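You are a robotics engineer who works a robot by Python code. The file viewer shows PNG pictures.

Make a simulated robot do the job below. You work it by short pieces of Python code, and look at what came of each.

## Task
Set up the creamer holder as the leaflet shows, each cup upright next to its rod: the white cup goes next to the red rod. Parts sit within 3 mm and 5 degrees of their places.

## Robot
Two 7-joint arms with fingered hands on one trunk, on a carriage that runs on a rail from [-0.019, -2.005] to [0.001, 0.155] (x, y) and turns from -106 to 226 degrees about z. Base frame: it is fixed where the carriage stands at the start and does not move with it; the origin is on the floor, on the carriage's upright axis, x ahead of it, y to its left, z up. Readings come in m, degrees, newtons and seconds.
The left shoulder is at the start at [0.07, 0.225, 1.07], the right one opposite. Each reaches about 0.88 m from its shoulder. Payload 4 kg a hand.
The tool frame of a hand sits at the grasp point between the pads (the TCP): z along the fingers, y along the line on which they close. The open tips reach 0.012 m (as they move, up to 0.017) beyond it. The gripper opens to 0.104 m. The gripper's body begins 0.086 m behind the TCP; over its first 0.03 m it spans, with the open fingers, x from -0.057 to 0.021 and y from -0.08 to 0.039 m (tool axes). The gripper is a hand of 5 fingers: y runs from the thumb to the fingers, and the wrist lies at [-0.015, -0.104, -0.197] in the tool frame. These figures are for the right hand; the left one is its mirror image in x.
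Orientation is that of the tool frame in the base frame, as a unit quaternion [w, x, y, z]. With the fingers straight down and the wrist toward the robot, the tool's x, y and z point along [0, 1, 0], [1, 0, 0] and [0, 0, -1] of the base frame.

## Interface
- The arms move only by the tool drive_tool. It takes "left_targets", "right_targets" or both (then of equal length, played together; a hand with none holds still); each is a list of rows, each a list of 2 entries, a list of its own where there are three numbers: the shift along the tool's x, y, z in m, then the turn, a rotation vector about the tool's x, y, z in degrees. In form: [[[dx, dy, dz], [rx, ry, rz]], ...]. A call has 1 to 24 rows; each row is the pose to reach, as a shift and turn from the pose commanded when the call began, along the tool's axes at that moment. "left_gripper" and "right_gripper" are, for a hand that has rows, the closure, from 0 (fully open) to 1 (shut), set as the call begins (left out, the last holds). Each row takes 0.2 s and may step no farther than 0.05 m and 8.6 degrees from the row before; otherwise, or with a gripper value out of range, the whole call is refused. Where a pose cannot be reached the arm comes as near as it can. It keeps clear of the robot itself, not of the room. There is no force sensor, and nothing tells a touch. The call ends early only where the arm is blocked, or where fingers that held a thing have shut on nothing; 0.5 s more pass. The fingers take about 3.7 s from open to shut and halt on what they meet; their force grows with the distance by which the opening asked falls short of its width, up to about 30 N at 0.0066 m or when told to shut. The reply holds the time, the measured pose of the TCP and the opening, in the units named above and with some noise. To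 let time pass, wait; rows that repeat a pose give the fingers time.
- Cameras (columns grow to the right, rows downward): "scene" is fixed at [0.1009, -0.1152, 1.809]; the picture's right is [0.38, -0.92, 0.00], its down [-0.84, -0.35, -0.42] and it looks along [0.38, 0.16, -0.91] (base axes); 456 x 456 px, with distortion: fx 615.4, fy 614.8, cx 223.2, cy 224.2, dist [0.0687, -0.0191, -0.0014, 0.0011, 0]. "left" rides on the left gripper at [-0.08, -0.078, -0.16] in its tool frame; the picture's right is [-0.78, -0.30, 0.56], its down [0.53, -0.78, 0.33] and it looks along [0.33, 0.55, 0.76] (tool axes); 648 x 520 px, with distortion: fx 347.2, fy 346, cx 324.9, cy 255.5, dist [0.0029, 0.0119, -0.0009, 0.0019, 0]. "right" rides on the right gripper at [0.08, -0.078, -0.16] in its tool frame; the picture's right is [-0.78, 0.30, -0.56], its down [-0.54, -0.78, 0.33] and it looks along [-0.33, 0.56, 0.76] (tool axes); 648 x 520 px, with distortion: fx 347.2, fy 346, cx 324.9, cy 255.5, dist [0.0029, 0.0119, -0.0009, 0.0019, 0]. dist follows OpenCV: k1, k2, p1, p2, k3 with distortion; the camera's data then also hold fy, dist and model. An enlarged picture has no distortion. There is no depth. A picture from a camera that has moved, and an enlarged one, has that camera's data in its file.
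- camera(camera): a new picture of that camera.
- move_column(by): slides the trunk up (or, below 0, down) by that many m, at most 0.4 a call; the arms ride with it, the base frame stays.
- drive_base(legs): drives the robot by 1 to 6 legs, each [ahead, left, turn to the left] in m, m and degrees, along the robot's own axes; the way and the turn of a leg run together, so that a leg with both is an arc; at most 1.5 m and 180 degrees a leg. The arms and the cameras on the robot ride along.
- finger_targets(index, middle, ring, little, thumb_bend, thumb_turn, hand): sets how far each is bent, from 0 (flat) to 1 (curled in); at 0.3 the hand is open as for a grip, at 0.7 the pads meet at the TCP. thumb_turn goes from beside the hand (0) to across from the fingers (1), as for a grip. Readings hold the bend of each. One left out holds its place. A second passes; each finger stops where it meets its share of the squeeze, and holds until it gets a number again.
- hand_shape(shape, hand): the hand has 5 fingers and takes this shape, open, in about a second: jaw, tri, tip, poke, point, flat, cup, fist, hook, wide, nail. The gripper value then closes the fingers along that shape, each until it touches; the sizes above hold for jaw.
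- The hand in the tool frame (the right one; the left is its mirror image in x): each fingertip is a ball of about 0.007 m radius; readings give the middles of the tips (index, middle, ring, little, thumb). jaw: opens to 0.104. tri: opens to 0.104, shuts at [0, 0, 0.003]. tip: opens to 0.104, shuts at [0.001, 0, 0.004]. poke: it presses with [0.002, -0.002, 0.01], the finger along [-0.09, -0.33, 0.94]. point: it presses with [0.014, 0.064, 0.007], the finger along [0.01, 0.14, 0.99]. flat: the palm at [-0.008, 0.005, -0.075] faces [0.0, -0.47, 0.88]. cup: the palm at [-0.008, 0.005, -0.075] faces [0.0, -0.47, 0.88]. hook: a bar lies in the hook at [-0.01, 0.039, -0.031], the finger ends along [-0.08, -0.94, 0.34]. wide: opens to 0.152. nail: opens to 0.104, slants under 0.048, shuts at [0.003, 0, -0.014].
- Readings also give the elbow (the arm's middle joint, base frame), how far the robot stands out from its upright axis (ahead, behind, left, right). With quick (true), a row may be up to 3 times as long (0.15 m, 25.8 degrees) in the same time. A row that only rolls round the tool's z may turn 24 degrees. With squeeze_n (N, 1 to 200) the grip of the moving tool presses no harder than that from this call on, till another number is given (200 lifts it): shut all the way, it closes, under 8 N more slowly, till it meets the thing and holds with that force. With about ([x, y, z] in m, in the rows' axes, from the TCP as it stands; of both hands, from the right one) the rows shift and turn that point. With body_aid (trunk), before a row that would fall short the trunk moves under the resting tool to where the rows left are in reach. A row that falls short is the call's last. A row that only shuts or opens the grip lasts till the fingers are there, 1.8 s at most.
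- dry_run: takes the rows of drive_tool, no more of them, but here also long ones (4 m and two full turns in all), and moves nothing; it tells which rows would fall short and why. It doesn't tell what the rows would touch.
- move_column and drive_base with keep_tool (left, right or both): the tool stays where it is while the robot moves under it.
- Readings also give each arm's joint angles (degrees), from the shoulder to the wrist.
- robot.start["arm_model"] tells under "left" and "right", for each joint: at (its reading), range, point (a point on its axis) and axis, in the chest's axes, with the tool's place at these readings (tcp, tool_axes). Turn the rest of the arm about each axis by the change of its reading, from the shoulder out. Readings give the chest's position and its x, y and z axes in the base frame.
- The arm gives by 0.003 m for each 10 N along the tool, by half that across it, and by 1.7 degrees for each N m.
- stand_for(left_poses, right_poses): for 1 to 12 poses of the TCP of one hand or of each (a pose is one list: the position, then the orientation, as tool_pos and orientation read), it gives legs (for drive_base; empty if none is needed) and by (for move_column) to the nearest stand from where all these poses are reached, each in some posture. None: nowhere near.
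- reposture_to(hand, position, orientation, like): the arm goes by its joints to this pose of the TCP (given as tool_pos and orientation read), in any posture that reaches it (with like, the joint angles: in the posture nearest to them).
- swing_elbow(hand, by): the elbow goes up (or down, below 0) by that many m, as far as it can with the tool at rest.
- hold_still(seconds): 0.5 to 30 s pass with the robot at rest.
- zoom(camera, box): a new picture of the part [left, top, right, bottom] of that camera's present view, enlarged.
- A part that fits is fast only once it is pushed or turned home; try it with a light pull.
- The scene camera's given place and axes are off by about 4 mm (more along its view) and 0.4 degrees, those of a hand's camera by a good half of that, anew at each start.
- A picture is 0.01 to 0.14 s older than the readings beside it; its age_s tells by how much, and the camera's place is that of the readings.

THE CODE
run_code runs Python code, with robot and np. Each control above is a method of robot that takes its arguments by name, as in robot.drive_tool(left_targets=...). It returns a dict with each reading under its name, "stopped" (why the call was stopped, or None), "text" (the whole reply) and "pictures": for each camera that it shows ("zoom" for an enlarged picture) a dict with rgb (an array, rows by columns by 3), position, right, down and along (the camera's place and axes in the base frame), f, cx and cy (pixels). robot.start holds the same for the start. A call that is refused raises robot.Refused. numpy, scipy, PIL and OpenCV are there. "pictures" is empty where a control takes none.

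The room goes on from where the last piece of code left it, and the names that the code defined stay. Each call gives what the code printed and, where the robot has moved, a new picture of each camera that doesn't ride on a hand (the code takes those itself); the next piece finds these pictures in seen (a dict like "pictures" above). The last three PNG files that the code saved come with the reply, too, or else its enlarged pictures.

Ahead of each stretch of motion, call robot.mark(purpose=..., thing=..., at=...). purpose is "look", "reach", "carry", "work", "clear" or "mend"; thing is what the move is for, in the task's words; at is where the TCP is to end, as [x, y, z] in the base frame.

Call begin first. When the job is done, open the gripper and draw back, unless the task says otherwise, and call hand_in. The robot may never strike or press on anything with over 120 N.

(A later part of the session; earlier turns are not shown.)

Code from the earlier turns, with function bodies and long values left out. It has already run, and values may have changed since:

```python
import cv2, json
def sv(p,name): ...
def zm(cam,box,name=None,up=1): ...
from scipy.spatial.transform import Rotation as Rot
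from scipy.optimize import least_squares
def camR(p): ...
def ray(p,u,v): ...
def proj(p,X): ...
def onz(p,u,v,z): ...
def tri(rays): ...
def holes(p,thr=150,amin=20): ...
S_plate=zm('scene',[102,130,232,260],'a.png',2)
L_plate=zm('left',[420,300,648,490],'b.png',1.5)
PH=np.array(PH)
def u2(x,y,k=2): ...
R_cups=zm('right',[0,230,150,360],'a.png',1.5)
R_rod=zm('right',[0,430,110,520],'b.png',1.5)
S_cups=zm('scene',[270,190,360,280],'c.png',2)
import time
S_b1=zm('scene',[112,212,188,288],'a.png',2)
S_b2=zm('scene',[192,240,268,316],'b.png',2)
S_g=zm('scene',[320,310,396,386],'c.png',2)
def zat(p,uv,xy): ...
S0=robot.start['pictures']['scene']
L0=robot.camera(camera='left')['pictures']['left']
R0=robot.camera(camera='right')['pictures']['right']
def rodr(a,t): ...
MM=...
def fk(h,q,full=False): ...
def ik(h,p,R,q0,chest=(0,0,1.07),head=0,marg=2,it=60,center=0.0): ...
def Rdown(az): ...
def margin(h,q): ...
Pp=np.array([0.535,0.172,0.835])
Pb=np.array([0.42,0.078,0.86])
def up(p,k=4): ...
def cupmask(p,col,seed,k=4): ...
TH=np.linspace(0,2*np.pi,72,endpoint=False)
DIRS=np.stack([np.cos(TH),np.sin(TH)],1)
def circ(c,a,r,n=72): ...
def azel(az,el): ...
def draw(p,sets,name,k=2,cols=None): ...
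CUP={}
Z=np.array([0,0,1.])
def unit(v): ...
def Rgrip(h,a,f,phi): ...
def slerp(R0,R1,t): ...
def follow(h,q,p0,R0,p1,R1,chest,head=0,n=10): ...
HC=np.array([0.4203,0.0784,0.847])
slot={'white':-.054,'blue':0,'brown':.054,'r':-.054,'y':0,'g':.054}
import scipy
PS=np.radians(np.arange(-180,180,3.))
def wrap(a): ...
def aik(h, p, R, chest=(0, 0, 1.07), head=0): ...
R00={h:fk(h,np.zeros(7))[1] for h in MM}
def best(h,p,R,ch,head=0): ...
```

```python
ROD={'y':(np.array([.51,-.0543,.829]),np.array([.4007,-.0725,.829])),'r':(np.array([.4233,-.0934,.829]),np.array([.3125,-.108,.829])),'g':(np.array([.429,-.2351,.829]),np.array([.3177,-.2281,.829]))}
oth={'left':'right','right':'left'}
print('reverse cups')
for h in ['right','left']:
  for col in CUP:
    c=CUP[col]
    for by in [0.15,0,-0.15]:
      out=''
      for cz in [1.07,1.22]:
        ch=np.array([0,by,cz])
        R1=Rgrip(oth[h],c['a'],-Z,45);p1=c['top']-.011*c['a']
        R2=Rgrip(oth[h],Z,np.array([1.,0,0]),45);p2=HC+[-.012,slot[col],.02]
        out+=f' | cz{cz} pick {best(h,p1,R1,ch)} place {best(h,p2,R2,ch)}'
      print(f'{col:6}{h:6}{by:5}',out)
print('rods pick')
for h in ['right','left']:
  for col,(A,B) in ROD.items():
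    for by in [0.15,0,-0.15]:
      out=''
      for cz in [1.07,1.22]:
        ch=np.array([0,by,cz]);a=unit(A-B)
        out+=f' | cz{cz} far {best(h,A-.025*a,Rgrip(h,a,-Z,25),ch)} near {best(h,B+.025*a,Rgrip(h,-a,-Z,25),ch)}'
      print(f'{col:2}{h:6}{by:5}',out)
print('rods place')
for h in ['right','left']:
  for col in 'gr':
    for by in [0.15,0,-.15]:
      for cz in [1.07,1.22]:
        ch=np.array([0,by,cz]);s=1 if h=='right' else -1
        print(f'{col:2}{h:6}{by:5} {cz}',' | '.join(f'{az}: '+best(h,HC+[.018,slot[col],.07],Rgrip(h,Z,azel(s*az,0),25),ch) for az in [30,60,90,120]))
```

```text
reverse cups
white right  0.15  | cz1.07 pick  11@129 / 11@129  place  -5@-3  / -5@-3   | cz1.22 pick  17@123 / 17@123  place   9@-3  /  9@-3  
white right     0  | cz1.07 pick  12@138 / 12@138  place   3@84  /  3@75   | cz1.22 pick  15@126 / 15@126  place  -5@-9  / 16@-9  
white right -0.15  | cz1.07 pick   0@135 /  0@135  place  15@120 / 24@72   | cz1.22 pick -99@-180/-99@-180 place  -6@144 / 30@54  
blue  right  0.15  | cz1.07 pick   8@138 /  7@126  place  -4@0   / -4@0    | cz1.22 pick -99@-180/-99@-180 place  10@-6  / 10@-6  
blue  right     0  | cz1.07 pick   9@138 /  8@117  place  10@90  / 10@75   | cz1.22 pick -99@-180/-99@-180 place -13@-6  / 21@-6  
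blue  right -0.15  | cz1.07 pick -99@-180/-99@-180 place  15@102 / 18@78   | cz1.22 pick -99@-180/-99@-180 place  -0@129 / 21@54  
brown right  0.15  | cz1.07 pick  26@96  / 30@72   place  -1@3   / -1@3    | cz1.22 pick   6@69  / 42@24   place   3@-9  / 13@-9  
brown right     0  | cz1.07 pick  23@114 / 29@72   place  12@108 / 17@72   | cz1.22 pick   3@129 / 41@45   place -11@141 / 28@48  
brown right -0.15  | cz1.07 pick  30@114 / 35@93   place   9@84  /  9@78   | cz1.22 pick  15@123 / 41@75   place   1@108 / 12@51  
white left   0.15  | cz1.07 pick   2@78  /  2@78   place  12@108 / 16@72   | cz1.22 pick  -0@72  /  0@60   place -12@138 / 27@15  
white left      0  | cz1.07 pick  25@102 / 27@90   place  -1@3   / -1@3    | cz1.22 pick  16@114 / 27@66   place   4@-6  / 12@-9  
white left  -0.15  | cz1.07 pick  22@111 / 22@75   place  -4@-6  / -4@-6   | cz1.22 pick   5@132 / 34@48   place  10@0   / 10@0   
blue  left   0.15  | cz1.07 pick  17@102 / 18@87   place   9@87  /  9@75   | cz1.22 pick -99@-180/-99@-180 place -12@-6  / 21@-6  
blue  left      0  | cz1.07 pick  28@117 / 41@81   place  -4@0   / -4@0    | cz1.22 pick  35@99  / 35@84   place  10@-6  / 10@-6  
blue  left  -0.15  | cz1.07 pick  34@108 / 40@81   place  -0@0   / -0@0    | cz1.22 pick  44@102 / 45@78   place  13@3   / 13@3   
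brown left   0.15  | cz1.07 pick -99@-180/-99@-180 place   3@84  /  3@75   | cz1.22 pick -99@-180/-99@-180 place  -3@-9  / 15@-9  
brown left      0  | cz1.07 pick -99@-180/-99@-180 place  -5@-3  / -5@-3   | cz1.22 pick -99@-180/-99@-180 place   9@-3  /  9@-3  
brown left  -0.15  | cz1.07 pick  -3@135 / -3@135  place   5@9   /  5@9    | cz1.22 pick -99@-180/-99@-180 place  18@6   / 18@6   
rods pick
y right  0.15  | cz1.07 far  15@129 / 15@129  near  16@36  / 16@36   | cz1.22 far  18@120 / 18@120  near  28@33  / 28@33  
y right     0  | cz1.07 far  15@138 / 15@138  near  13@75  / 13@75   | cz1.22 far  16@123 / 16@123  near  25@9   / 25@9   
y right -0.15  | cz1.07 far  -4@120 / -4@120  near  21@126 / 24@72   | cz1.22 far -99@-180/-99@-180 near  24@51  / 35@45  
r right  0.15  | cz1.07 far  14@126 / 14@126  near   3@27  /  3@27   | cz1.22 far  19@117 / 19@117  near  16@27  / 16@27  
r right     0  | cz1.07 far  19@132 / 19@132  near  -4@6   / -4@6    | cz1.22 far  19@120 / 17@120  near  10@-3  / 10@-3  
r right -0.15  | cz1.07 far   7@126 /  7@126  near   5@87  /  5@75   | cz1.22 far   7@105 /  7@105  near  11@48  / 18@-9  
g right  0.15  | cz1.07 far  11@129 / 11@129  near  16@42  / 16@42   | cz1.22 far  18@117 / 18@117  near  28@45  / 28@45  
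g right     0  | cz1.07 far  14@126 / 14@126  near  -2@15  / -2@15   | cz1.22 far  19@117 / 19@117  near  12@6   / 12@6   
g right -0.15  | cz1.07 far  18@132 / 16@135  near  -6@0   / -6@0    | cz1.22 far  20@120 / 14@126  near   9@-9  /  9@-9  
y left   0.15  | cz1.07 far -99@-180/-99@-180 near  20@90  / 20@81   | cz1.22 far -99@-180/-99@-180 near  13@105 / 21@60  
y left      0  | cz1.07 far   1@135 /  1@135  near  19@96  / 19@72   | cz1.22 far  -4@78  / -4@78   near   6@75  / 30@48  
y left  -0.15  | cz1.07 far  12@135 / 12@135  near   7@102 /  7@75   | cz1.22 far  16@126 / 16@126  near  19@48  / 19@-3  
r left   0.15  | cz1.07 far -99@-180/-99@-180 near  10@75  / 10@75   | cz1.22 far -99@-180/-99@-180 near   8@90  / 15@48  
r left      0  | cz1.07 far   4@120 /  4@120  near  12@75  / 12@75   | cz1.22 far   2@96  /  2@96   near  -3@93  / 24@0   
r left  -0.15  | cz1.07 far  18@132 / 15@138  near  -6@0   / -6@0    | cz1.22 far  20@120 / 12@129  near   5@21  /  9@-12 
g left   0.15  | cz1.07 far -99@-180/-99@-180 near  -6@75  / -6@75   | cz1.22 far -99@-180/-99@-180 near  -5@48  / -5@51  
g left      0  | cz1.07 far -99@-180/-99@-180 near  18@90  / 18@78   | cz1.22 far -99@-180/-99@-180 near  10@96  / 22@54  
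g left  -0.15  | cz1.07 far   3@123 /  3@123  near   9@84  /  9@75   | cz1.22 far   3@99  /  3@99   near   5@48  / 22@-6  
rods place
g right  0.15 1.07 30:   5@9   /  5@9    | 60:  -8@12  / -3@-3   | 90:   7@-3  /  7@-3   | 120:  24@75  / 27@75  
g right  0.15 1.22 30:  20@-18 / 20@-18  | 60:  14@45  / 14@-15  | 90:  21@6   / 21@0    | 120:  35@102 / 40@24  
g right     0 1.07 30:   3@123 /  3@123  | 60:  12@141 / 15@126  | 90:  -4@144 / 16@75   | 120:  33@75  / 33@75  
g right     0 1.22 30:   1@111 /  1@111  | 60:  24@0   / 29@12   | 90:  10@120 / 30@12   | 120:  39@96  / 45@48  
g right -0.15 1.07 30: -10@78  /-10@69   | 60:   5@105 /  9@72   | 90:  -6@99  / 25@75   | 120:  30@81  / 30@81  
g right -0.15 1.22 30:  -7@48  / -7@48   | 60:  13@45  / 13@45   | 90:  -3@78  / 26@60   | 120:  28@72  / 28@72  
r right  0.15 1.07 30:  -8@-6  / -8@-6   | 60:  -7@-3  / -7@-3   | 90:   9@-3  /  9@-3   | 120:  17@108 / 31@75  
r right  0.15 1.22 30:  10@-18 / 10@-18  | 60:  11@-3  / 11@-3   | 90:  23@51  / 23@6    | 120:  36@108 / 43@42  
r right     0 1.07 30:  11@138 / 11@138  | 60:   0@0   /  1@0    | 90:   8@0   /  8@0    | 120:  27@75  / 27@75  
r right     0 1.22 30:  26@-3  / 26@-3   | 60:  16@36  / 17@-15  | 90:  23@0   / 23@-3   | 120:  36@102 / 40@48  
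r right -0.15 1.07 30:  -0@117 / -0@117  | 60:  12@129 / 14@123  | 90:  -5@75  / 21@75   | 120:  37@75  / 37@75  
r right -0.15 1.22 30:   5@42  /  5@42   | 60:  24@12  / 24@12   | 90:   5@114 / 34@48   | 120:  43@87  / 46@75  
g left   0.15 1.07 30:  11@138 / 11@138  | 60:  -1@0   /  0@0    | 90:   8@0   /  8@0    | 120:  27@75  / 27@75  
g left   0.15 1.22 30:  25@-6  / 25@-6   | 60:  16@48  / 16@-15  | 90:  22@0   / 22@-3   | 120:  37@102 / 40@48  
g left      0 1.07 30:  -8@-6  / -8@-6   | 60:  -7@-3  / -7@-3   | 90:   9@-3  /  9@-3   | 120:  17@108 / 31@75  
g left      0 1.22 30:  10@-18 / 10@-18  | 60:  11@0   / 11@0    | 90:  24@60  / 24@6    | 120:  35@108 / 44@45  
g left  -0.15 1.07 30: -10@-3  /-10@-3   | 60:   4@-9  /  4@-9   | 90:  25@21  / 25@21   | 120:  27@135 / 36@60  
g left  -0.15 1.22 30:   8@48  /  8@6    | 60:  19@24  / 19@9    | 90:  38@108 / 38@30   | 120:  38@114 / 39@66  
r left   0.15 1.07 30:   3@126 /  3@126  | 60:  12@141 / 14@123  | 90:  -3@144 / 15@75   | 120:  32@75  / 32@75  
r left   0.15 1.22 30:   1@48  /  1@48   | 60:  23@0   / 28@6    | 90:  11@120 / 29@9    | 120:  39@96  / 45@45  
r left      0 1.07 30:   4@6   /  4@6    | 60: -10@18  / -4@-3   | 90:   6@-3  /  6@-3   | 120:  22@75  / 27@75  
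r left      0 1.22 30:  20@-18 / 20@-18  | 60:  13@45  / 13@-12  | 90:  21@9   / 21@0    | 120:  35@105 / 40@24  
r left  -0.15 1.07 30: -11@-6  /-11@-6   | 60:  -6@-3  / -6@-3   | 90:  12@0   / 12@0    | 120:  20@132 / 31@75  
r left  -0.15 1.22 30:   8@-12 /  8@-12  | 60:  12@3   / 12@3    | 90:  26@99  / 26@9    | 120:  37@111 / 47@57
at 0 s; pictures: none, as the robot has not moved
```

```python
from scipy.ndimage import maximum_filter1d
def dp(h,poses,ch,head,br,step=12):
    # forward/backward max-min margin per segment
    out=[];V=None
    for (p0,R0_),(p1,R1) in zip(poses[:-1],poses[1:]):
        n=int(max(np.degrees(Rot.from_matrix(R1@R0_.T).magnitude())/step,np.linalg.norm(p1-p0)/.06,1))+1
        V=None
        for t in np.linspace(0,1,n+1):
            M=aik(h,p0+(p1-p0)*t,slerp(R0_,R1,t),ch,head)[1][br]
            V=M if V is None else np.minimum(M,maximum_filter1d(V,7))
        out.append(V.max())
    return np.array(out)
X_=np.array([1.,0,0])
def keyposes(phi,phr,azr):
    L=[]
    for col in ['white','blue','brown']:
        c=CUP[col];L.append((c['top']-.011*c['a'],Rgrip('right',c['a'],-Z,phi)));L.append((HC+[-.012,slot[col],.02],Rgrip('right',Z,X_,phi)))
    for col in 'ryg':
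        A,B=ROD[col];a=unit(A-B);L.append((A-.025*a,Rgrip('right',a,-Z,phr)));L.append((HC+[.018,slot[col],.08],Rgrip('right',Z,azel(azr,0),phr)))
    return L
res=[]
t=time.time()
for phi in [45,55]:
  K=keyposes(phi,30,0)
  for by in [0,.075,.15]:
    for head in [-30,-15,0,15,30,45]:
      for cz in [1.07,1.14,1.22]:
        m=np.array([aik('right',p,R,np.array([0,by,cz]),head)[1][0][70:].max() for p,R in K])
        res.append((m.min(),phi,by,head,cz,m.round()))
res.sort(key=lambda r:-r[0])
for r in res[:25]: print(r)
for r in res:
    if r[3]==0: print(r)
print(time.time()-t)
```

```text
(np.float64(7.430284107806315), 45, 0.15, 0, 1.07, array([16.,  8., 12., 15., 28., 10., 14.,  8., 13., 13.,  9.,  7.]))
(np.float64(6.9571939673542715), 55, 0.15, 0, 1.07, array([12., 11.,  7., 18., 31., 14., 14.,  8., 13., 13.,  9.,  7.]))
(np.float64(5.295244282696956), 55, 0.075, 15, 1.14, array([ 5., 15.,  9., 19., 44., 14., 15., 11., 14., 10., 11.,  6.]))
(np.float64(5.049968812231498), 45, 0.075, 15, 1.14, array([ 5., 14., 13., 14., 41., 10., 15., 11., 14., 10., 11.,  6.]))
(np.float64(5.043544341929788), 45, 0.15, 0, 1.14, array([ 8., 13., 14., 13., 31.,  8., 15., 10., 14., 10., 13.,  5.]))
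(np.float64(4.898079350978463), 45, 0.075, 15, 1.07, array([ 5., 10., 11., 15., 37., 11., 12.,  9., 11., 12., 18.,  8.]))
(np.float64(4.419919300857259), 55, 0, 30, 1.22, array([ 4., 14., 12., 16., 59., 17., 20.,  7., 18.,  9., 17.,  8.]))
(np.float64(4.202921973867419), 55, 0, 45, 1.22, array([ 7., 13., 13., 15., 48., 15., 20.,  4., 19.,  6., 23.,  7.]))
(np.float64(3.854932480050877), 55, 0.075, 15, 1.07, array([ 4., 11.,  6., 20., 41., 15., 12.,  9., 11., 12., 18.,  8.]))
(np.float64(3.0804413293776918), 55, 0, 30, 1.14, array([ 3., 17.,  9., 18., 51., 17., 16., 11., 14., 12., 20.,  9.]))
(np.float64(2.6303641779337568), 45, 0.15, 15, 1.14, array([ 4.,  4., 13., 12., 34., 15., 13.,  3., 13., 10., 18., 11.]))
(np.float64(2.075071739243185), 45, 0, 30, 1.14, array([ 2., 14., 13., 15., 49., 12., 16., 11., 14., 12., 20.,  9.]))
(np.float64(1.821178651468415), 55, 0.15, 0, 1.14, array([ 2., 15., 10., 17., 33., 12., 15., 10., 14., 10., 13.,  5.]))
(np.float64(1.7075947931934223), 45, 0, 15, 1.07, array([ 8., 14.,  9.,  9., 44.,  4., 16., 11., 13.,  7., 11.,  2.]))
(np.float64(1.7075947931934223), 55, 0, 15, 1.07, array([ 8., 18.,  4., 13., 48.,  8., 16., 11., 13.,  7., 11.,  2.]))
(np.float64(0.8264628142732029), 45, 0.075, 0, 1.07, array([16., 13., 11.,  8., 35.,  2., 15., 11., 13.,  6., 10.,  1.]))
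(np.float64(0.8264628142732029), 55, 0.075, 0, 1.07, array([15., 18.,  5., 11., 39.,  5., 15., 11., 13.,  6., 10.,  1.]))
(np.float64(0.8096080355691946), 45, 0.15, -15, 1.07, array([25., 14.,  9.,  9., 17.,  2., 15., 12., 13.,  7., 13.,  1.]))
(np.float64(0.8096080355691946), 55, 0.15, -15, 1.07, array([17., 18.,  1., 11., 21.,  5., 15., 12., 13.,  7., 13.,  1.]))
(np.float64(0.552450161414356), 55, 0.075, 30, 1.22, array([ 1., 11., 13., 14., 52., 15., 18.,  4., 17.,  6., 17.,  8.]))
(np.float64(0.05665360111015616), 55, 0.075, 45, 1.22, array([ 0.,  5., 13., 11., 43., 13., 17.,  0., 18.,  4., 25.,  7.]))
(np.float64(-0.15281898564751728), 45, 0, 15, 1.14, array([12., 12., 13.,  8., 47.,  4., 17.,  9., 14.,  5., 14., -0.]))
(np.float64(-0.15281898564751728), 55, 0, 15, 1.14, array([11., 16.,  7., 12., 52.,  7., 17.,  9., 14.,  5., 14., -0.]))
(np.float64(-0.27844654459379825), 45, 0, 15, 1.22, array([ 3., 11., 14.,  7., 51.,  3., 20.,  7., 18.,  3., 18., -0.]))
(np.float64(-0.27844654459379825), 55, 0, 15, 1.22, array([ 4., 15.,  9., 12., 54.,  7., 20.,  7., 18.,  3., 18., -0.]))
(np.float64(7.430284107806315), 45, 0.15, 0, 1.07, array([16.,  8., 12., 15., 28., 10., 14.,  8., 13., 13.,  9.,  7.]))
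(np.float64(6.9571939673542715), 55, 0.15, 0, 1.07, array([12., 11.,  7., 18., 31., 14., 14.,  8., 13., 13.,  9.,  7.]))
(np.float64(5.043544341929788), 45, 0.15, 0, 1.14, array([ 8., 13., 14., 13., 31.,  8., 15., 10., 14., 10., 13.,  5.]))
(np.float64(1.821178651468415), 55, 0.15, 0, 1.14, array([ 2., 15., 10., 17., 33., 12., 15., 10., 14., 10., 13.,  5.]))
(np.float64(0.8264628142732029), 45, 0.075, 0, 1.07, array([16., 13., 11.,  8., 35.,  2., 15., 11., 13.,  6., 10.,  1.]))
(np.float64(0.8264628142732029), 55, 0.075, 0, 1.07, array([15., 18.,  5., 11., 39.,  5., 15., 11., 13.,  6., 10.,  1.]))
(np.float64(-1.3663593245495669), 45, 0.075, 0, 1.14, array([12., 11., 13.,  6., 37.,  1., 16.,  8., 14.,  3., 13., -1.]))
(np.float64(-1.3663593245495669), 55, 0.075, 0, 1.14, array([ 9., 16.,  6., 10., 41.,  5., 16.,  8., 14.,  3., 13., -1.]))
(np.float64(-2.551190274456971), 45, 0.075, 0, 1.22, array([ 2., 10., 15.,  5., 40.,  2., 18.,  6., 16.,  1., 17., -3.]))
(np.float64(-2.551190274456971), 55, 0.075, 0, 1.22, array([ 1., 15.,  8., 10., 42.,  4., 18.,  6., 16.,  1., 17., -3.]))
(np.float64(-3.954692650232289), 45, 0.15, 0, 1.22, array([-4.,  8., 17., 11., 32.,  8., 17.,  5., 17.,  8., 18.,  4.]))
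(np.float64(-6.719674413493323), 55, 0.15, 0, 1.22, array([-7., 13., 12., 15., 33., 11., 17.,  5., 17.,  8., 18.,  4.]))
(np.float64(-7.125030746812815), 45, 0, 0, 1.07, array([19.,  6.,  7.,  0., 40., -6., 16.,  4., 12., -2., 13., -7.]))
(np.float64(-7.125030746812815), 55, 0, 0, 1.07, array([20.,  9., -3.,  3., 45., -3., 16.,  4., 12., -2., 13., -7.]))
(np.float64(-8.29462172812076), 45, 0, 0, 1.22, array([ 9.,  4.,  6., -0., 44., -6., 18.,  0., 14., -4., 18., -8.]))
(np.float64(-8.61523327703324), 45, 0, 0, 1.14, array([17.,  4.,  8., -1., 43., -6., 17.,  2., 13., -3., 16., -9.]))
(np.float64(-99.0), 55, 0, 0, 1.14, array([ 16.,   8., -99.,   2.,  47.,  -4.,  17.,   2.,  13.,  -3.,  16.,  -9.]))
(np.float64(-99.0), 55, 0, 0, 1.22, array([  9.,   8., -99.,   2.,  48.,  -3.,  18.,   0.,  14.,  -4.,  18.,  -8.]))
0.46204376220703125
at 0 s; pictures: none, as the robot has not moved
```

```python
def qR(q): return Rot.from_quat([q[1],q[2],q[3],q[0]]).as_matrix()
def Rq(R): q=Rot.from_matrix(R).as_quat(); return [float(q[3]),float(q[0]),float(q[1]),float(q[2])]
ST=dict(robot.start)
def pose(h,r=None): r=r or ST; return np.array(r[h+'_tool_pos'],float),qR(r[h+'_orientation'])
CMD={h:(pose(h)[0],Rdown(0)) for h in MM}
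def rows(h,L):
    p0,R0_=CMD[h]
    return [[(R0_.T@(p-p0)).tolist(),np.degrees(Rot.from_matrix(R0_.T@R).as_rotvec()).tolist()] for p,R in L]
def dry(h,L,shift=(0,0,0)):
    try:
        r=robot.dry_run(**{h+'_targets':rows(h,[(p-np.array(shift),R) for p,R in L])}); return r['text']
    except robot.Refused as e: return 'REFUSED '+str(e)
def lift(P,d=.06): return (P[0]+[0,0,d],P[1])
for by in [0,.15]:
  print('plate',by,dry('left',[lift((Pp,Rdown(12.7))),(Pp,Rdown(12.7)),lift((Pp,Rdown(12.7)),.08),lift((Pb+[.02,.04,0],Rdown(-85))),lift((Pb,Rdown(-179))),(Pb,Rdown(-181))],(0,by,0)))
K=keyposes(45,30,0)
for i,n in enumerate(['white','blue','brown','r','y','g']):
    pre=[lift(K[3],.1)] if n=='brown' else []
    print(n,dry('right',pre+[lift(K[2*i]),K[2*i],lift(K[2*i]),lift(K[2*i+1]),K[2*i+1]],(0,.15,0)))
```

```text
plate 0 left hand would fall short: row 6 (row 6: joint 3, 7 at its end (1 is at the shoulder); short by 0.011 m and 60.0 degrees; another posture of the arm reaches the last pose; with body_aid the robot looks for a place from which the rows are in reach)
left fingertips at the last pose, as now bent (base frame): [[0.362, 0.085, 0.858], [0.361, 0.068, 0.857], [0.36, 0.051, 0.861], [0.362, 0.036, 0.88], [0.479, 0.077, 0.859]]
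plate 0.15 left hand would fall short: row 6 (row 6: the arm would meet the robot's body; short by 0.015 m and 89.0 degrees; another posture of the arm reaches the last pose; with body_aid the robot looks for a place from which the rows are in reach)
left fingertips at the last pose, as now bent (base frame): [[0.362, -0.065, 0.858], [0.361, -0.082, 0.857], [0.36, -0.099, 0.861], [0.362, -0.114, 0.88], [0.479, -0.073, 0.859]]
white right hand would fall short: row 4 (row 4: joint 4, 6 at its end (1 is at the shoulder); short by 0.103 m and 66.0 degrees; another posture of the arm reaches the last pose; with body_aid the robot looks for a place from which the rows are in reach)
right fingertips at the last pose, as now bent (base frame): [[0.414, -0.183, 0.869], [0.403, -0.184, 0.856], [0.388, -0.184, 0.847], [0.364, -0.182, 0.85], [0.409, -0.066, 0.865]]
blue every row is in reach
right fingertips at the last pose, as now bent (base frame): [[0.414, -0.129, 0.869], [0.403, -0.13, 0.856], [0.388, -0.13, 0.847], [0.364, -0.128, 0.85], [0.409, -0.012, 0.865]]
brown right hand would fall short: row 2, 3, 4, 5 (row 2: joint 4 at its end (1 is at the shoulder); short by 0.239 m and 194.0 degrees; another posture of the arm reaches the last pose; with body_aid the robot looks for a place from which the rows are in reach)
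right fingertips at the last pose, as now bent (base frame): [[0.414, -0.075, 0.869], [0.403, -0.076, 0.856], [0.388, -0.076, 0.847], [0.364, -0.074, 0.85], [0.409, 0.042, 0.865]]
r every row is in reach
right fingertips at the last pose, as now bent (base frame): [[0.443, -0.183, 0.93], [0.436, -0.184, 0.915], [0.424, -0.184, 0.902], [0.4, -0.182, 0.899], [0.439, -0.066, 0.926]]
y every row is in reach
right fingertips at the last pose, as now bent (base frame): [[0.443, -0.129, 0.93], [0.436, -0.13, 0.915], [0.424, -0.13, 0.902], [0.4, -0.128, 0.899], [0.439, -0.012, 0.926]]
g every row is in reach
right fingertips at the last pose, as now bent (base frame): [[0.443, -0.075, 0.93], [0.436, -0.076, 0.915], [0.424, -0.076, 0.902], [0.4, -0.074, 0.899], [0.439, 0.042, 0.926]]
at 0 s; pictures: scene
```

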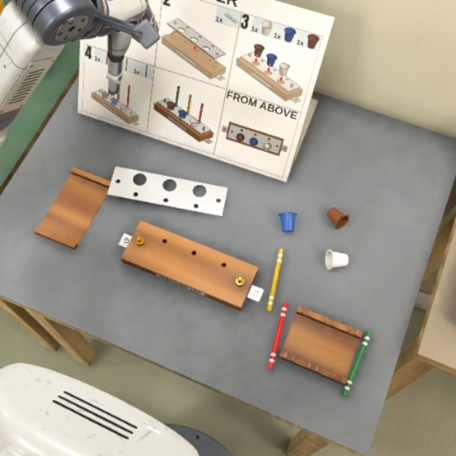

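```python
def rows(h,L):
    p0,R0_=CMD[h];out=[];pv=np.zeros(3)
    for p,R in L:
        v=np.degrees(Rot.from_matrix(R0_.T@R).as_rotvec());n=np.linalg.norm(v)
        if n>1e-6: v=min([v,v-360*v/n],key=lambda w:np.linalg.norm(w-pv))
        pv=v;out.append([(R0_.T@(p-p0)).tolist(),v.tolist()])
    return out
def sub(h,L,step=35):
    out=[];P=CMD[h]
    for Q in L:
        n=int(np.degrees(Rot.from_matrix(Q[1]@P[1].T).magnitude())/step)+1
        out+=[(P[0]+(Q[0]-P[0])*t,slerp(P[1],Q[1],t)) for t in np.linspace(0,1,n+1)[1:]];P=Q
    return out
def dry(h,L,shift=(0,0,0),step=35):
    L=sub(h,[(p-np.array(shift),R) for p,R in L],step)
    try:
        r=robot.dry_run(**{h+'_targets':rows(h,L)}); return f'[{len(L)} rows] '+r['text'].split('\n')[0]
    except robot.Refused as e: return 'REFUSED '+str(e)
for by in [0,.15]:
  print('plate',by,dry('left',[lift((Pp,Rdown(12.7))),(Pp,Rdown(12.7)),lift((Pp,Rdown(12.7)),.08),lift((Pb+[.02,.04,0],Rdown(-85))),lift((Pb,Rdown(-179))),(Pb,Rdown(-184))],(0,by,0)))
for phi in [45,55]:
  K=keyposes(phi,30,0)
  for by in [0,.08,.15]:
    for i,n in enumerate(['white','blue','brown']):
      pre=[lift(K[2],.1),lift(K[3],.1)] if n=='brown' else []
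      print(phi,by,n,dry('right',pre+[lift(K[2*i]),K[2*i],lift(K[2*i]),lift(K[2*i+1],.04),K[2*i+1]],(0,by,0)))
```

```text
plate 0 [10 rows] every row is in reach
plate 0.15 [10 rows] every row is in reach
45 0 white [9 rows] every row is in reach
45 0 blue [9 rows] right hand would fall short: row 8, 9 (row 8: the arm would meet the robot's body; short by 0.005 m and 2.0 degrees; the last pose is in reach with the trunk moved by -0.3 m; with body_aid the robot looks for a place from which the rows are in reach)
45 0 brown [17 rows] right hand would fall short: row 6, 16, 17 (row 6: the arm would meet the robot's body; short by 0.004 m and 2.0 degrees; no clear posture reaches the last pose from here; it does with the tool turned by [7.0, 11.0, 7.0] degrees about the base axes; with body_aid the robot looks for a place from which the rows are in reach)
45 0.08 white [9 rows] every row is in reach
45 0.08 blue [9 rows] every row is in reach
45 0.08 brown [17 rows] every row is in reach
45 0.15 white [9 rows] right hand would fall short: row 7 (row 7: joint 4, 6 at its end (1 is at the shoulder); short by 0.043 m and 28.0 degrees; another posture of the arm reaches the last pose; with body_aid the robot looks for a place from which the rows are in reach)
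45 0.15 blue [9 rows] every row is in reach
45 0.15 brown [17 rows] every row is in reach
55 0 white [9 rows] every row is in reach
55 0 blue [9 rows] right hand would fall short: row 3, 4, 5 (row 3: joint 3, 6 at its end (1 is at the shoulder); short by 0.009 m and 2.0 degrees; another posture of the arm reaches the last pose; with body_aid the robot looks for a place from which the rows are in reach)
55 0 brown [17 rows] right hand would fall short: row 3, 4, 16, 17 (row 3: joint 3, 6 at its end (1 is at the shoulder); short by 0.016 m and 4.0 degrees; no clear posture reaches the last pose from here; it does with the tool turned by [12.0, 0.0, 9.0] degrees about the base axes; with body_aid the robot looks for a place from which the rows are in reach)
55 0.08 white [9 rows] every row is in reach
55 0.08 blue [9 rows] every row is in reach
55 0.08 brown [17 rows] every row is in reach
55 0.15 white [9 rows] every row is in reach
55 0.15 blue [9 rows] every row is in reach
55 0.15 brown [17 rows] every row is in reach
at 0 s; pictures: scene
```

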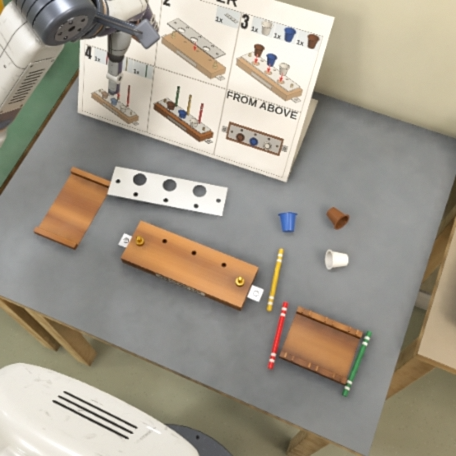

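```python
from scipy.ndimage import gaussian_filter1d
def path(h,W,v=.03,w=7.5,blend=0.8,ramp=2.0,nmin=2,n=None):
    # W: list of (p,R) or (p,R,v); returns poses, one per row, rounded corners, eased ends
    P=[CMD[h][0]];Q=[Rot.from_matrix(CMD[h][1]).as_quat()];A=CMD[h]
    for B in W:
        vv=B[2] if len(B)>2 else v
        T=max(np.linalg.norm(B[0]-A[0])/vv,np.degrees(Rot.from_matrix(B[1]@A[1].T).magnitude())/w,0.05)
        for t in np.linspace(0,1,int(T*20)+2)[1:]:
            P.append(A[0]+(B[0]-A[0])*t);q=Rot.from_matrix(slerp(A[1],B[1],t)).as_quat();Q.append(q if q@Q[-1]>0 else -q)
        A=B
    D=np.c_[P,Q];pad=int(blend*20*2)
    if blend>0: D=gaussian_filter1d(np.r_[[D[0]]*pad,D,[D[-1]]*pad],blend*20,axis=0,mode='nearest',truncate=2)
    N=n or max(int(np.ceil(len(D)/20)),nmin)
    ii=np.round(np.linspace(0,len(D)-1,N+1)[1:]).astype(int)
    L=[(D[i,:3],Rot.from_quat(D[i,3:]).as_matrix()) for i in ii];L[-1]=(np.array(W[-1][0],float),W[-1][1])
    return L
def report(h):
    p,R=pose(h);print(h,'t',ST['time_s'],'stopped:',ST['stopped'],'| pos',p,'err mm',((p-CMD[h][0])*1e3).round(1),'deg',np.degrees(Rot.from_matrix(R@CMD[h][1].T).as_rotvec()).round(2),'gap',ST[h+'_finger_gap'],'\n  q',ST[h+'_joint angles'],'elbow',ST[h+'_elbow'],'chest',ST['chest position'],'\n  bend',ST[h+'_bend'],'tips',ST[h+'_fingertips'])
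LOG=[]
def upd(r):
    global ST
    ST={**ST,**r};LOG.append({k:v for k,v in r.items() if k!='pictures'});return r
def play(h,L,grip=None,**kw):
    k=int(np.ceil(len(L)/24));m=int(np.ceil(len(L)/k))
    for i in range(0,len(L),m):
        a={h+'_targets':rows(h,L[i:i+m]),**kw}
        if grip is not None and i==0:a[h+'_gripper']=float(grip)
        r=upd(robot.drive_tool(**a));CMD[h]=L[i:i+m][-1]
        if r['stopped'] or np.linalg.norm(pose(h)[0]-CMD[h][0])>.004:
            print('!!',r['text']);report(h);raise RuntimeError('stopped')
    report(h);return r
def go(h,W,grip=None,kw={},**k): return play(h,path(h,W,**k),grip,**kw)
VIEWS={'S':dict(cam='scene',ref=S0),'L0':dict(cam='left',ref=L0,tool=pose('left')),'R0':dict(cam='right',ref=R0,tool=pose('right'))}
Ltips0=zm('left',[270,180,378,288]);Lth0=zm('left',[310,370,418,478]);Rtips0=zm('right',[300,190,408,298]);Rth0=zm('right',[240,370,348,478])
S_lth0=zm('scene',[80,30,156,106])
pc=(PH[0]+PH[7])/2;ex=unit(PH[0]-PH[7]);ey=unit(np.cross(ex,Z));Rpl=np.stack([ex,ey,np.cross(ex,ey)],1);print(pc,Rpl)
tgt=pc+.005*ex-.105*Rpl[:,2]
robot.mark(purpose='reach',thing='plate',at=(pc+.005*ex+[0,0,.008]).tolist())
r=go('left',[(tgt,Rpl)],grip=0.27)
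print(r['text'])
L1=robot.camera(camera='left')['pictures']['left'];sv(L1,'a.png')
```

```text
[0.5346 0.1724 0.8342] [[-0.2186  0.9756 -0.0206]
 [ 0.9713  0.2196  0.0917]
 [ 0.094  -0.     -0.9956]]
left t 2.5 stopped: None | pos [0.5362 0.1683 0.939 ] err mm [ 0.5  0.6 -0.2] deg [ 0.   -0.11 -0.01] gap 0.0765 
  q [86.8, 41.7, -74.0, 116.8, 55.7, -103.6, 76.8] elbow [0.3384, 0.436, 1.0608] chest [-0.0002, -0.0001, 1.0702] 
  bend [0.41, 0.41, 0.41, 0.41, 0.41, 0.99] tips [[-0.0066, 0.0446, 0.0041], [0.0112, 0.0454, 0.0041], [0.0268, 0.0457, 0.0], [0.0428, 0.0461, -0.0139], [0.0005, -0.0458, 0.0027]]
time_s: 2.5
left_tool_pos: [0.5362, 0.1683, 0.939]
left_orientation: [-0.036, 0.624, 0.78, 0.03]
left_finger_gap: 0.0765
left_shape: jaw
left_bend: [0.41, 0.41, 0.41, 0.41, 0.41, 0.99]
left_fingertips: [[-0.0066, 0.0446, 0.0041], [0.0112, 0.0454, 0.0041], [0.0268, 0.0457, 0.0], [0.0428, 0.0461, -0.0139], [0.0005, -0.0458, 0.0027]]
left_joint angles: [86.8, 41.7, -74.0, 116.8, 55.7, -103.6, 76.8]
left_elbow: [0.3384, 0.436, 1.0608]
right_tool_pos: [0.548, -0.3005, 1.1612]
right_orientation: [0.0, 0.707, 0.708, 0.001]
right_finger_gap: 0.1037
right_shape: jaw
right_bend: [0.3, 0.3, 0.3, 0.3, 0.3, 0.97]
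right_fingertips: [[0.0057, 0.0583, 0.0029], [-0.0111, 0.0595, 0.0037], [-0.0281, 0.0585, 0.0], [-0.0429, 0.0567, -0.0188], [0.0004, -0.0587, 0.0016]]
right_joint angles: [99.7, 49.7, -49.5, 93.9, -106.9, 109.2, -144.9]
right_elbow: [0.2969, -0.4726, 1.1204]
left joints allow a turn about the tool's z of: [230.0, -120.0]
trunk travel left (down, up): [-0.565, 0.375]
robot x, y, heading: [0.0014, -0.0032, -0.2]
stands out: [0.624, 0.228, 0.508, 2.226]
chest position: [-0.0002, -0.0001, 1.0702]
chest axes: [[1.0, 0.0, 0.0001], [0.0, 1.0, -0.0001], [-0.0001, 0.0001, 1.0]]
at 2 s; pictures: scene, a.png
```

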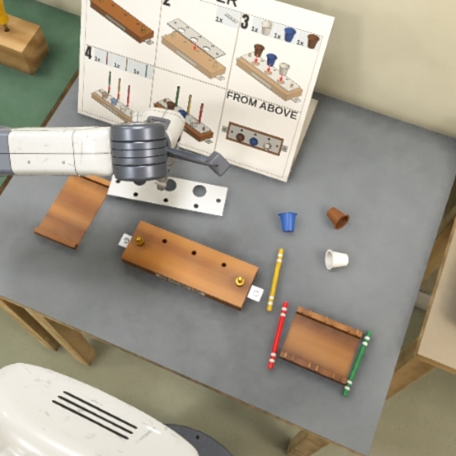

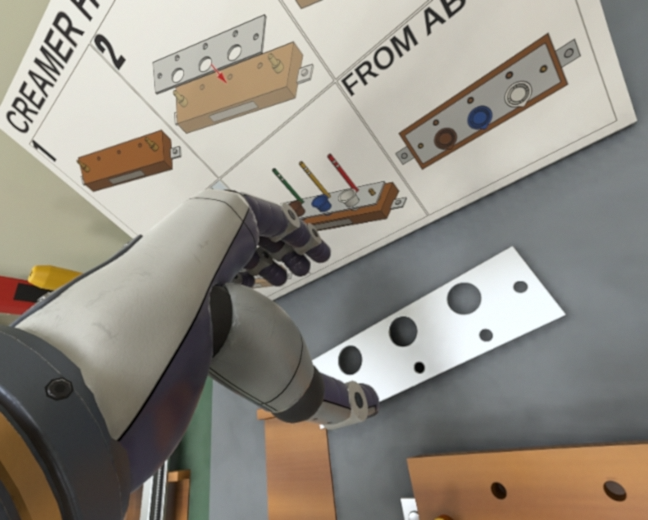

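```python
from scipy.ndimage import map_coordinates
SZ={'scene':(456,456),'left':(648,520),'right':(648,520)}
def zat3(cam,ref,X,mag=6,name=None,k=1.5):
    u,v=proj(ref,X)[0];W,H=SZ[cam];w,h=int(W/mag),int(H/mag)
    l=int(np.clip(u-w/2,0,W-w));t=int(np.clip(v-h/2,0,H-h));return zm(cam,[l,t,l+w,t+h],name,k)
def samp(g,uv): return map_coordinates(g,[uv[...,1],uv[...,0]],order=1,mode='constant',cval=np.nan)
def fitcirc(p,c,nrm,r,pol=1,rng=(.004,.0015,.0008),ch=None,show=None):
    g=p['rgb'].astype(float);g=g.mean(2) if ch is None else g@np.array(ch,float);g=cv2.GaussianBlur(g,(0,0),.7)
    nrm=unit(nrm);u=unit(np.cross(nrm,[0,1,0]));v=np.cross(nrm,u);c=np.array(c,float)
    for w in rng:
        rr=np.linspace(max(r-w,0.0002),r+w,81);D=np.outer(np.cos(TH),u)+np.outer(np.sin(TH),v)
        P=c+D[:,None]*rr[None,:,None];I=samp(g,proj(p,P.reshape(-1,3)).reshape(72,-1,2))
        G=np.nan_to_num(pol*gaussian_filter1d(I,2,axis=1,order=1,mode='nearest'));j=G.argmax(1);s=G.max(1);ok=(s>.3*np.percentile(s,80))&(j>1)&(j<79)
        xy=DIRS[ok]*rr[j[ok],None]
        f=least_squares(lambda x:np.linalg.norm(xy*1e3-x[:2],axis=1)-x[2],[0,0,r*1e3],loss='soft_l1',f_scale=.1)
        E=c+np.outer(xy[:,0],u)+np.outer(xy[:,1],v)
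        c=c+(f.x[0]*u+f.x[1]*v)/1e3;r=f.x[2]/1e3
    if show is not None: show.append(E)
    return c,r,float(np.median(np.abs(f.fun))),int(ok.sum())
def nrmc(p,X): c=(np.array(X)-p['position'])@camR(p);return c[:2]/c[2]
def nrmuv(p,uv): d=ray(p,*uv)[1]@camR(p);return d[:2]/d[2]
OBS={}
PR=[.0045,.0045,.0125,.0045,.0125,.0045,.0125,.0045]
L1a=zm('left',[320,290,450,394]);L1b=zm('left',[435,235,575,347]);L1c=zm('left',[395,425,515,520]);L1d=zm('left',[540,434,648,520])
VIEWS['L1']=dict(cam='left',ref=L1,tool=pose('left'))
sh=[]
for vn,p,ids in [('S',S_plate,range(8)),('L0',L_plate,range(8)),('L1',L1a,[2,3,4]),('L1',L1b,[5,6,7])]:
    sh=[]
    for i in ids:
        c,r_,e,n=fitcirc(p,PH[i],-Rpl[:,2],PR[i],show=sh);OBS[vn,f'p{i}']=nrmc(p,c);print(vn,i,c,round(r_*1e3,2),round(e,3),n)
draw(L1b,sh,'a.png',1.5)
BH=[np.array(x) for x in ([0.4398,0.1327,0.847],[0.4392,0.0782,0.847],[0.4385,0.0236,0.847])]
for vn,p,ids in [('S',S_b1,[0]),('S',S_b2,[1,2]),('L1',L1d,[1]),('L1',L1c,[0])]:
    sh=[]
    for i in ids:
        c,r_,e,n=fitcirc(p,BH[i],Z,.0044,show=sh,ch=[1,0,0]);OBS[vn,f'b{i}']=nrmc(p,c);print(vn,i,c,round(r_*1e3,2),round(e,3),n)
draw(L1c,sh,'b.png',1.5)
for vn in ['L0','L1','R0']:
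    V=VIEWS[vn];p,R=V['tool'];print(vn,R.T@(V['ref']['position']-p),R.T@V['ref']['along'])
L1t=zm('left',[230,200,430,440],'c.png',1.5)
```

```text
S 0 [0.5151 0.2593 0.8426] 4.22 0.066 72
S 1 [0.505  0.2202 0.8388] 4.31 0.075 72
S 2 [0.5346 0.2262 0.8398] 12.37 0.075 72
S 3 [0.5171 0.1675 0.8338] 4.37 0.074 72
S 4 [0.547  0.1738 0.8344] 12.42 0.078 72
S 5 [0.5293 0.1146 0.8289] 4.41 0.069 72
S 6 [0.5594 0.121  0.8291] 12.48 0.098 72
S 7 [0.556  0.0829 0.8255] 4.37 0.045 72
L0 0 [0.5144 0.2621 0.8429] 4.29 0.053 72
L0 1 [0.5039 0.2231 0.8391] 4.48 0.045 72
L0 2 [0.5335 0.2293 0.8401] 12.33 0.043 72
L0 3 [0.5153 0.1706 0.8341] 4.53 0.041 72
L0 4 [0.5451 0.177  0.8347] 12.46 0.028 72
L0 5 [0.5269 0.1176 0.8292] 4.57 0.039 72
L0 6 [0.5568 0.1241 0.8294] 12.53 0.037 72
L0 7 [0.5531 0.0857 0.8259] 4.48 0.037 72
L1 2 [0.5327 0.2268 0.8399] 12.19 0.105 72
L1 3 [0.515  0.1697 0.834 ] 4.46 0.027 72
L1 4 [0.5445 0.1757 0.8346] 12.29 0.058 72
L1 5 [0.5266 0.1175 0.8292] 4.61 0.023 72
L1 6 [0.5564 0.1238 0.8294] 12.51 0.054 72
L1 7 [0.5529 0.0859 0.8259] 4.54 0.029 72
S 0 [0.4399 0.1328 0.847 ] 4.2 0.039 72
S 1 [0.4392 0.0782 0.847 ] 4.19 0.03 55
S 2 [0.4385 0.0237 0.847 ] 4.21 0.039 72
L1 1 [0.4384 0.0814 0.847 ] 4.21 0.007 72
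L1 0 [0.439  0.1353 0.847 ] 4.19 0.001 72
L0 [-0.0816 -0.0794 -0.1611] [0.3341 0.5552 0.7616]
L1 [-0.0814 -0.0792 -0.162 ] [0.3335 0.5552 0.7619]
R0 [ 0.0804 -0.0789 -0.1579] [-0.3352  0.5547  0.7615]
at 2 s; pictures: a.png, b.png, c.png
```

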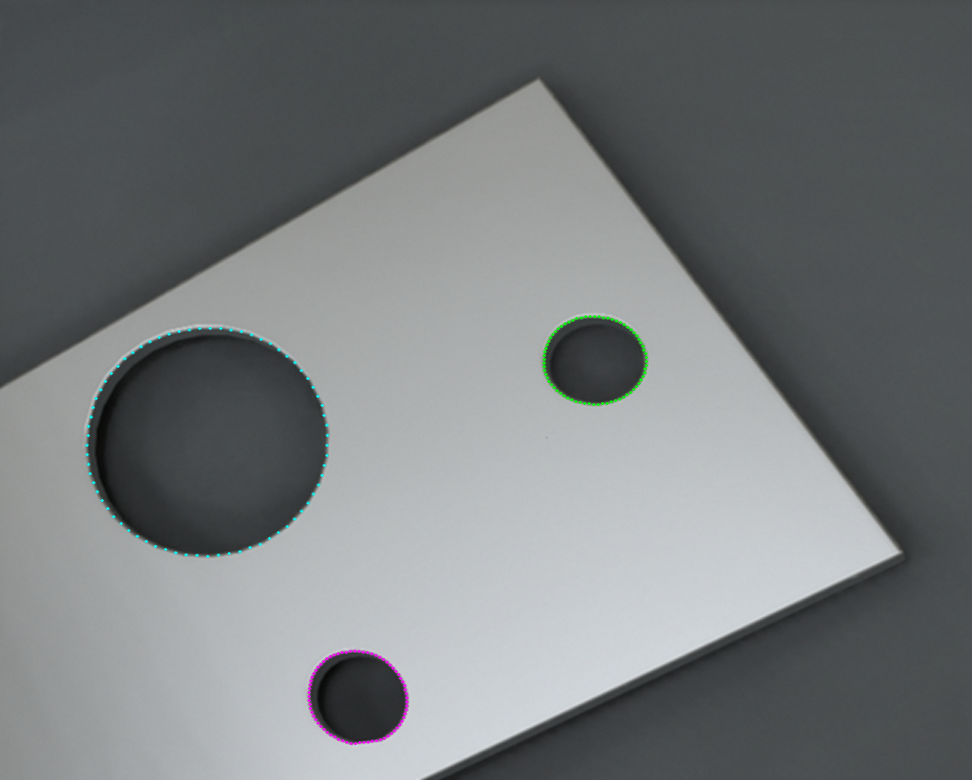

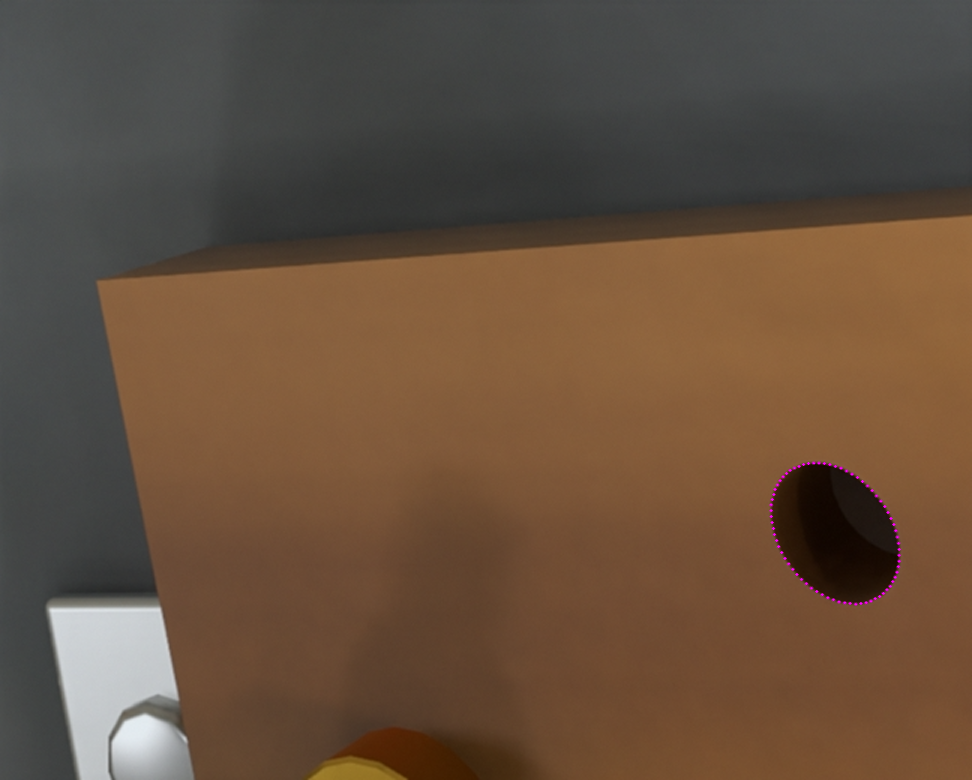

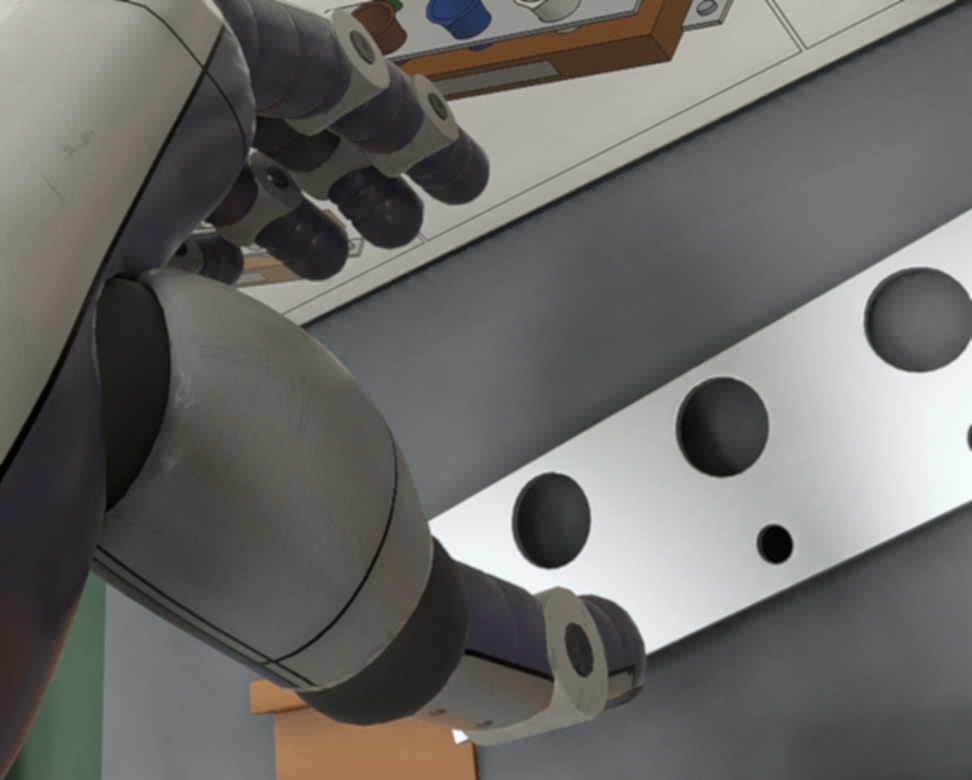

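```python
OBS['S','bBL']=nrmuv(S_b1,u2(345,100));OBS['L1','bBL']=nrmuv(L1c,u2(97,282,1.5));OBS['L0','bBL']=nrmuv(L_plate,u2(667,766,1.5))
OBS['S','pBR']=nrmuv(S_plate,u2(882,404));OBS['L0','pBR']=nrmuv(L_plate,u2(766,27,1.5));OBS['L1','pBR']=nrmuv(L1b,u2(540,77,1.5))
OBS['S','rk1']=nrmuv(S_g,u2(514,266));OBS['R0','rk1']=nrmuv(R_rod,u2(353,270,1.5))
OBS['S','rk2']=nrmuv(S_g,u2(492,332));OBS['R0','rk2']=nrmuv(R_rod,u2(291,364,1.5))
OBS['S','wrim']=nrmuv(S_cups,u2(601,702));OBS['R0','wrim']=nrmuv(R_cups,u2(160,604,1.5))
OBS['S','brim']=nrmuv(S_cups,u2(726,325));OBS['R0','brim']=nrmuv(R_cups,u2(441,258,1.5))
SIG={}
HE={'scene':np.zeros(6),'left':np.zeros(6),'right':np.zeros(6)};VD={};PT={}
def corr(ref,d): R=camR(ref);return ref['position']+R@d[:3]*1e-3,R@Rot.from_rotvec(np.radians(d[3:])).as_matrix()
EXTRA=[]
def ba(verbose=True):
    global PT
    vs=[v for v in VIEWS if any(k[0]==v for k in OBS)];hv=[v for v in vs if VIEWS[v]['cam']!='scene']
    ps=sorted({k[1] for k in OBS if sum(j[1]==k[1] for j in OBS)>1})
    X0=[tri([(VIEWS[v]['ref']['position'],unit(camR(VIEWS[v]['ref'])@np.r_[OBS[v,n],1])) for v in vs if (v,n) in OBS])[0] for n in ps]
    def un(x): return dict(zip(HE,x[:18].reshape(3,6))),dict(zip(hv,x[18:18+6*len(hv)].reshape(-1,6))),dict(zip(ps,x[18+6*len(hv):].reshape(-1,3)*1e-3))
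    def f(x,info=False):
        he,vd,pt=un(x);r=[he['scene']/[3,3,6,.3,.3,.3],he['left']/[2,2,3,.2,.2,.2],he['right']/[2,2,3,.2,.2,.2]];E={}
        for v in vs:
            d=he[VIEWS[v]['cam']]+(vd[v] if v in vd else 0);o,R=corr(VIEWS[v]['ref'],d)
            if v in vd:r.append(vd[v]/[.25,.25,.25,.04,.04,.04])
            for n in ps:
                if (v,n) in OBS:
                    c=(pt[n]-o)@R;e=(c[:2]/c[2]-OBS[v,n])*c[2]*1e3;E[v,n]=e;r.append(e/SIG.get(n,.08 if n[0]=='b' and n[1].isdigit() else .2))
        for ex_ in EXTRA:r.append(np.atleast_1d(ex_(he,pt)))
        return E if info else np.concatenate(r)
    s=least_squares(f,np.r_[np.zeros(18+6*len(hv)),np.ravel(X0)*1e3],loss='soft_l1',f_scale=2)
    he,vd,PT=un(s.x);HE.update(he);VD.update(vd);sd=np.sqrt(np.diag(np.linalg.inv(s.jac.T@s.jac)));hs_,_,pss=un(sd)
    if verbose:
        for c in he:print(c,he[c].round(2),'+-',hs_[c].round(2))
        for v in vd:print(v,vd[v].round(2))
        for n in ps:print(n,PT[n],(pss[n]*1e3).round(1))
        print('big res',{k:e.round(2) for k,e in f(s.x,True).items() if np.abs(e).max()>.3})
def cal(p,cam,vn=None):
    o,R=corr(p,HE[cam]+VD.get(vn,0));return {**p,'position':o,'right':R[:,0],'down':R[:,1],'along':R[:,2]}
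EXTRA=[lambda he,pt:np.array([pt[n][2]-pt['b0'][2] for n in ['b1','b2','bBL','bBR','bFL','bFR'] if n in pt])/1e-4]
ba()
def tipsets(p,h,r=None,rad=.007):
    r=r or ST;P,R=pose(h,r);return [circ(P+R@t,P+R@t-p['position'],rad,36) for t in np.array(r[h+'_fingertips'])]
L1f=zm('left',[250,215,358,301]);L1th=zm('left',[300,355,408,441])
draw(L1f,tipsets(L1f,'left'),'a.png',1.5);draw(L1th,tipsets(L1th,'left'),'b.png',1.5)
S1th=zm('scene',[120,130,196,206]);draw(S1th,tipsets(S1th,'left'),'c.png',2);ST1=dict(ST)
```

```text
scene [ 0.04 -0.41 -0.97 -0.18 -0.15 -0.12] +- [2.36 2.45 3.26 0.14 0.13 0.16]
left [ 0.61  0.95 -3.3   0.12 -0.03 -0.05] +- [1.64 1.55 2.09 0.17 0.12 0.14]
right [-1.31 -1.21 -0.68  0.03 -0.09  0.12] +- [1.79 1.67 3.   0.18 0.2  0.2 ]
L0 [-0.06 -0.02  0.07  0.01 -0.01  0.01]
R0 [-0.02 -0.02 -0.    0.   -0.    0.  ]
L1 [ 0.07  0.03 -0.09 -0.01  0.01 -0.01]
b0 [0.4365 0.1345 0.8451] [1.8 1.6 2.2]
b1 [0.4359 0.0798 0.8451] [1.7 1.5 2.2]
bBL [0.4558 0.1888 0.8451] [1.8 1.6 2.2]
brim [ 0.5895 -0.1319  0.8381] [3.6 1.6 6.9]
p0 [0.5129 0.2629 0.8369] [1.9 1.7 2.4]
p1 [0.5022 0.2229 0.8348] [1.9 1.7 2.4]
p2 [0.5323 0.2294 0.8347] [1.9 1.7 2.3]
p3 [0.5138 0.1695 0.8314] [1.8 1.6 2.3]
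p4 [0.544  0.1761 0.8313] [1.8 1.6 2.3]
p5 [0.5253 0.1161 0.8282] [1.7 1.6 2.4]
p6 [0.5555 0.1226 0.8281] [1.7 1.6 2.4]
p7 [0.5516 0.0842 0.8259] [1.7 1.6 2.4]
pBR [0.582  0.0785 0.8255] [1.7 1.6 2.5]
rk1 [ 0.4199 -0.2235  0.8311] [2.2 1.9 5.7]
rk2 [ 0.4103 -0.2236  0.8307] [2.2 1.9 5.7]
wrim [ 0.5159 -0.1343  0.837 ] [2.8 1.6 6.2]
big res {}
at 2 s; pictures: a.png, b.png, c.png
```

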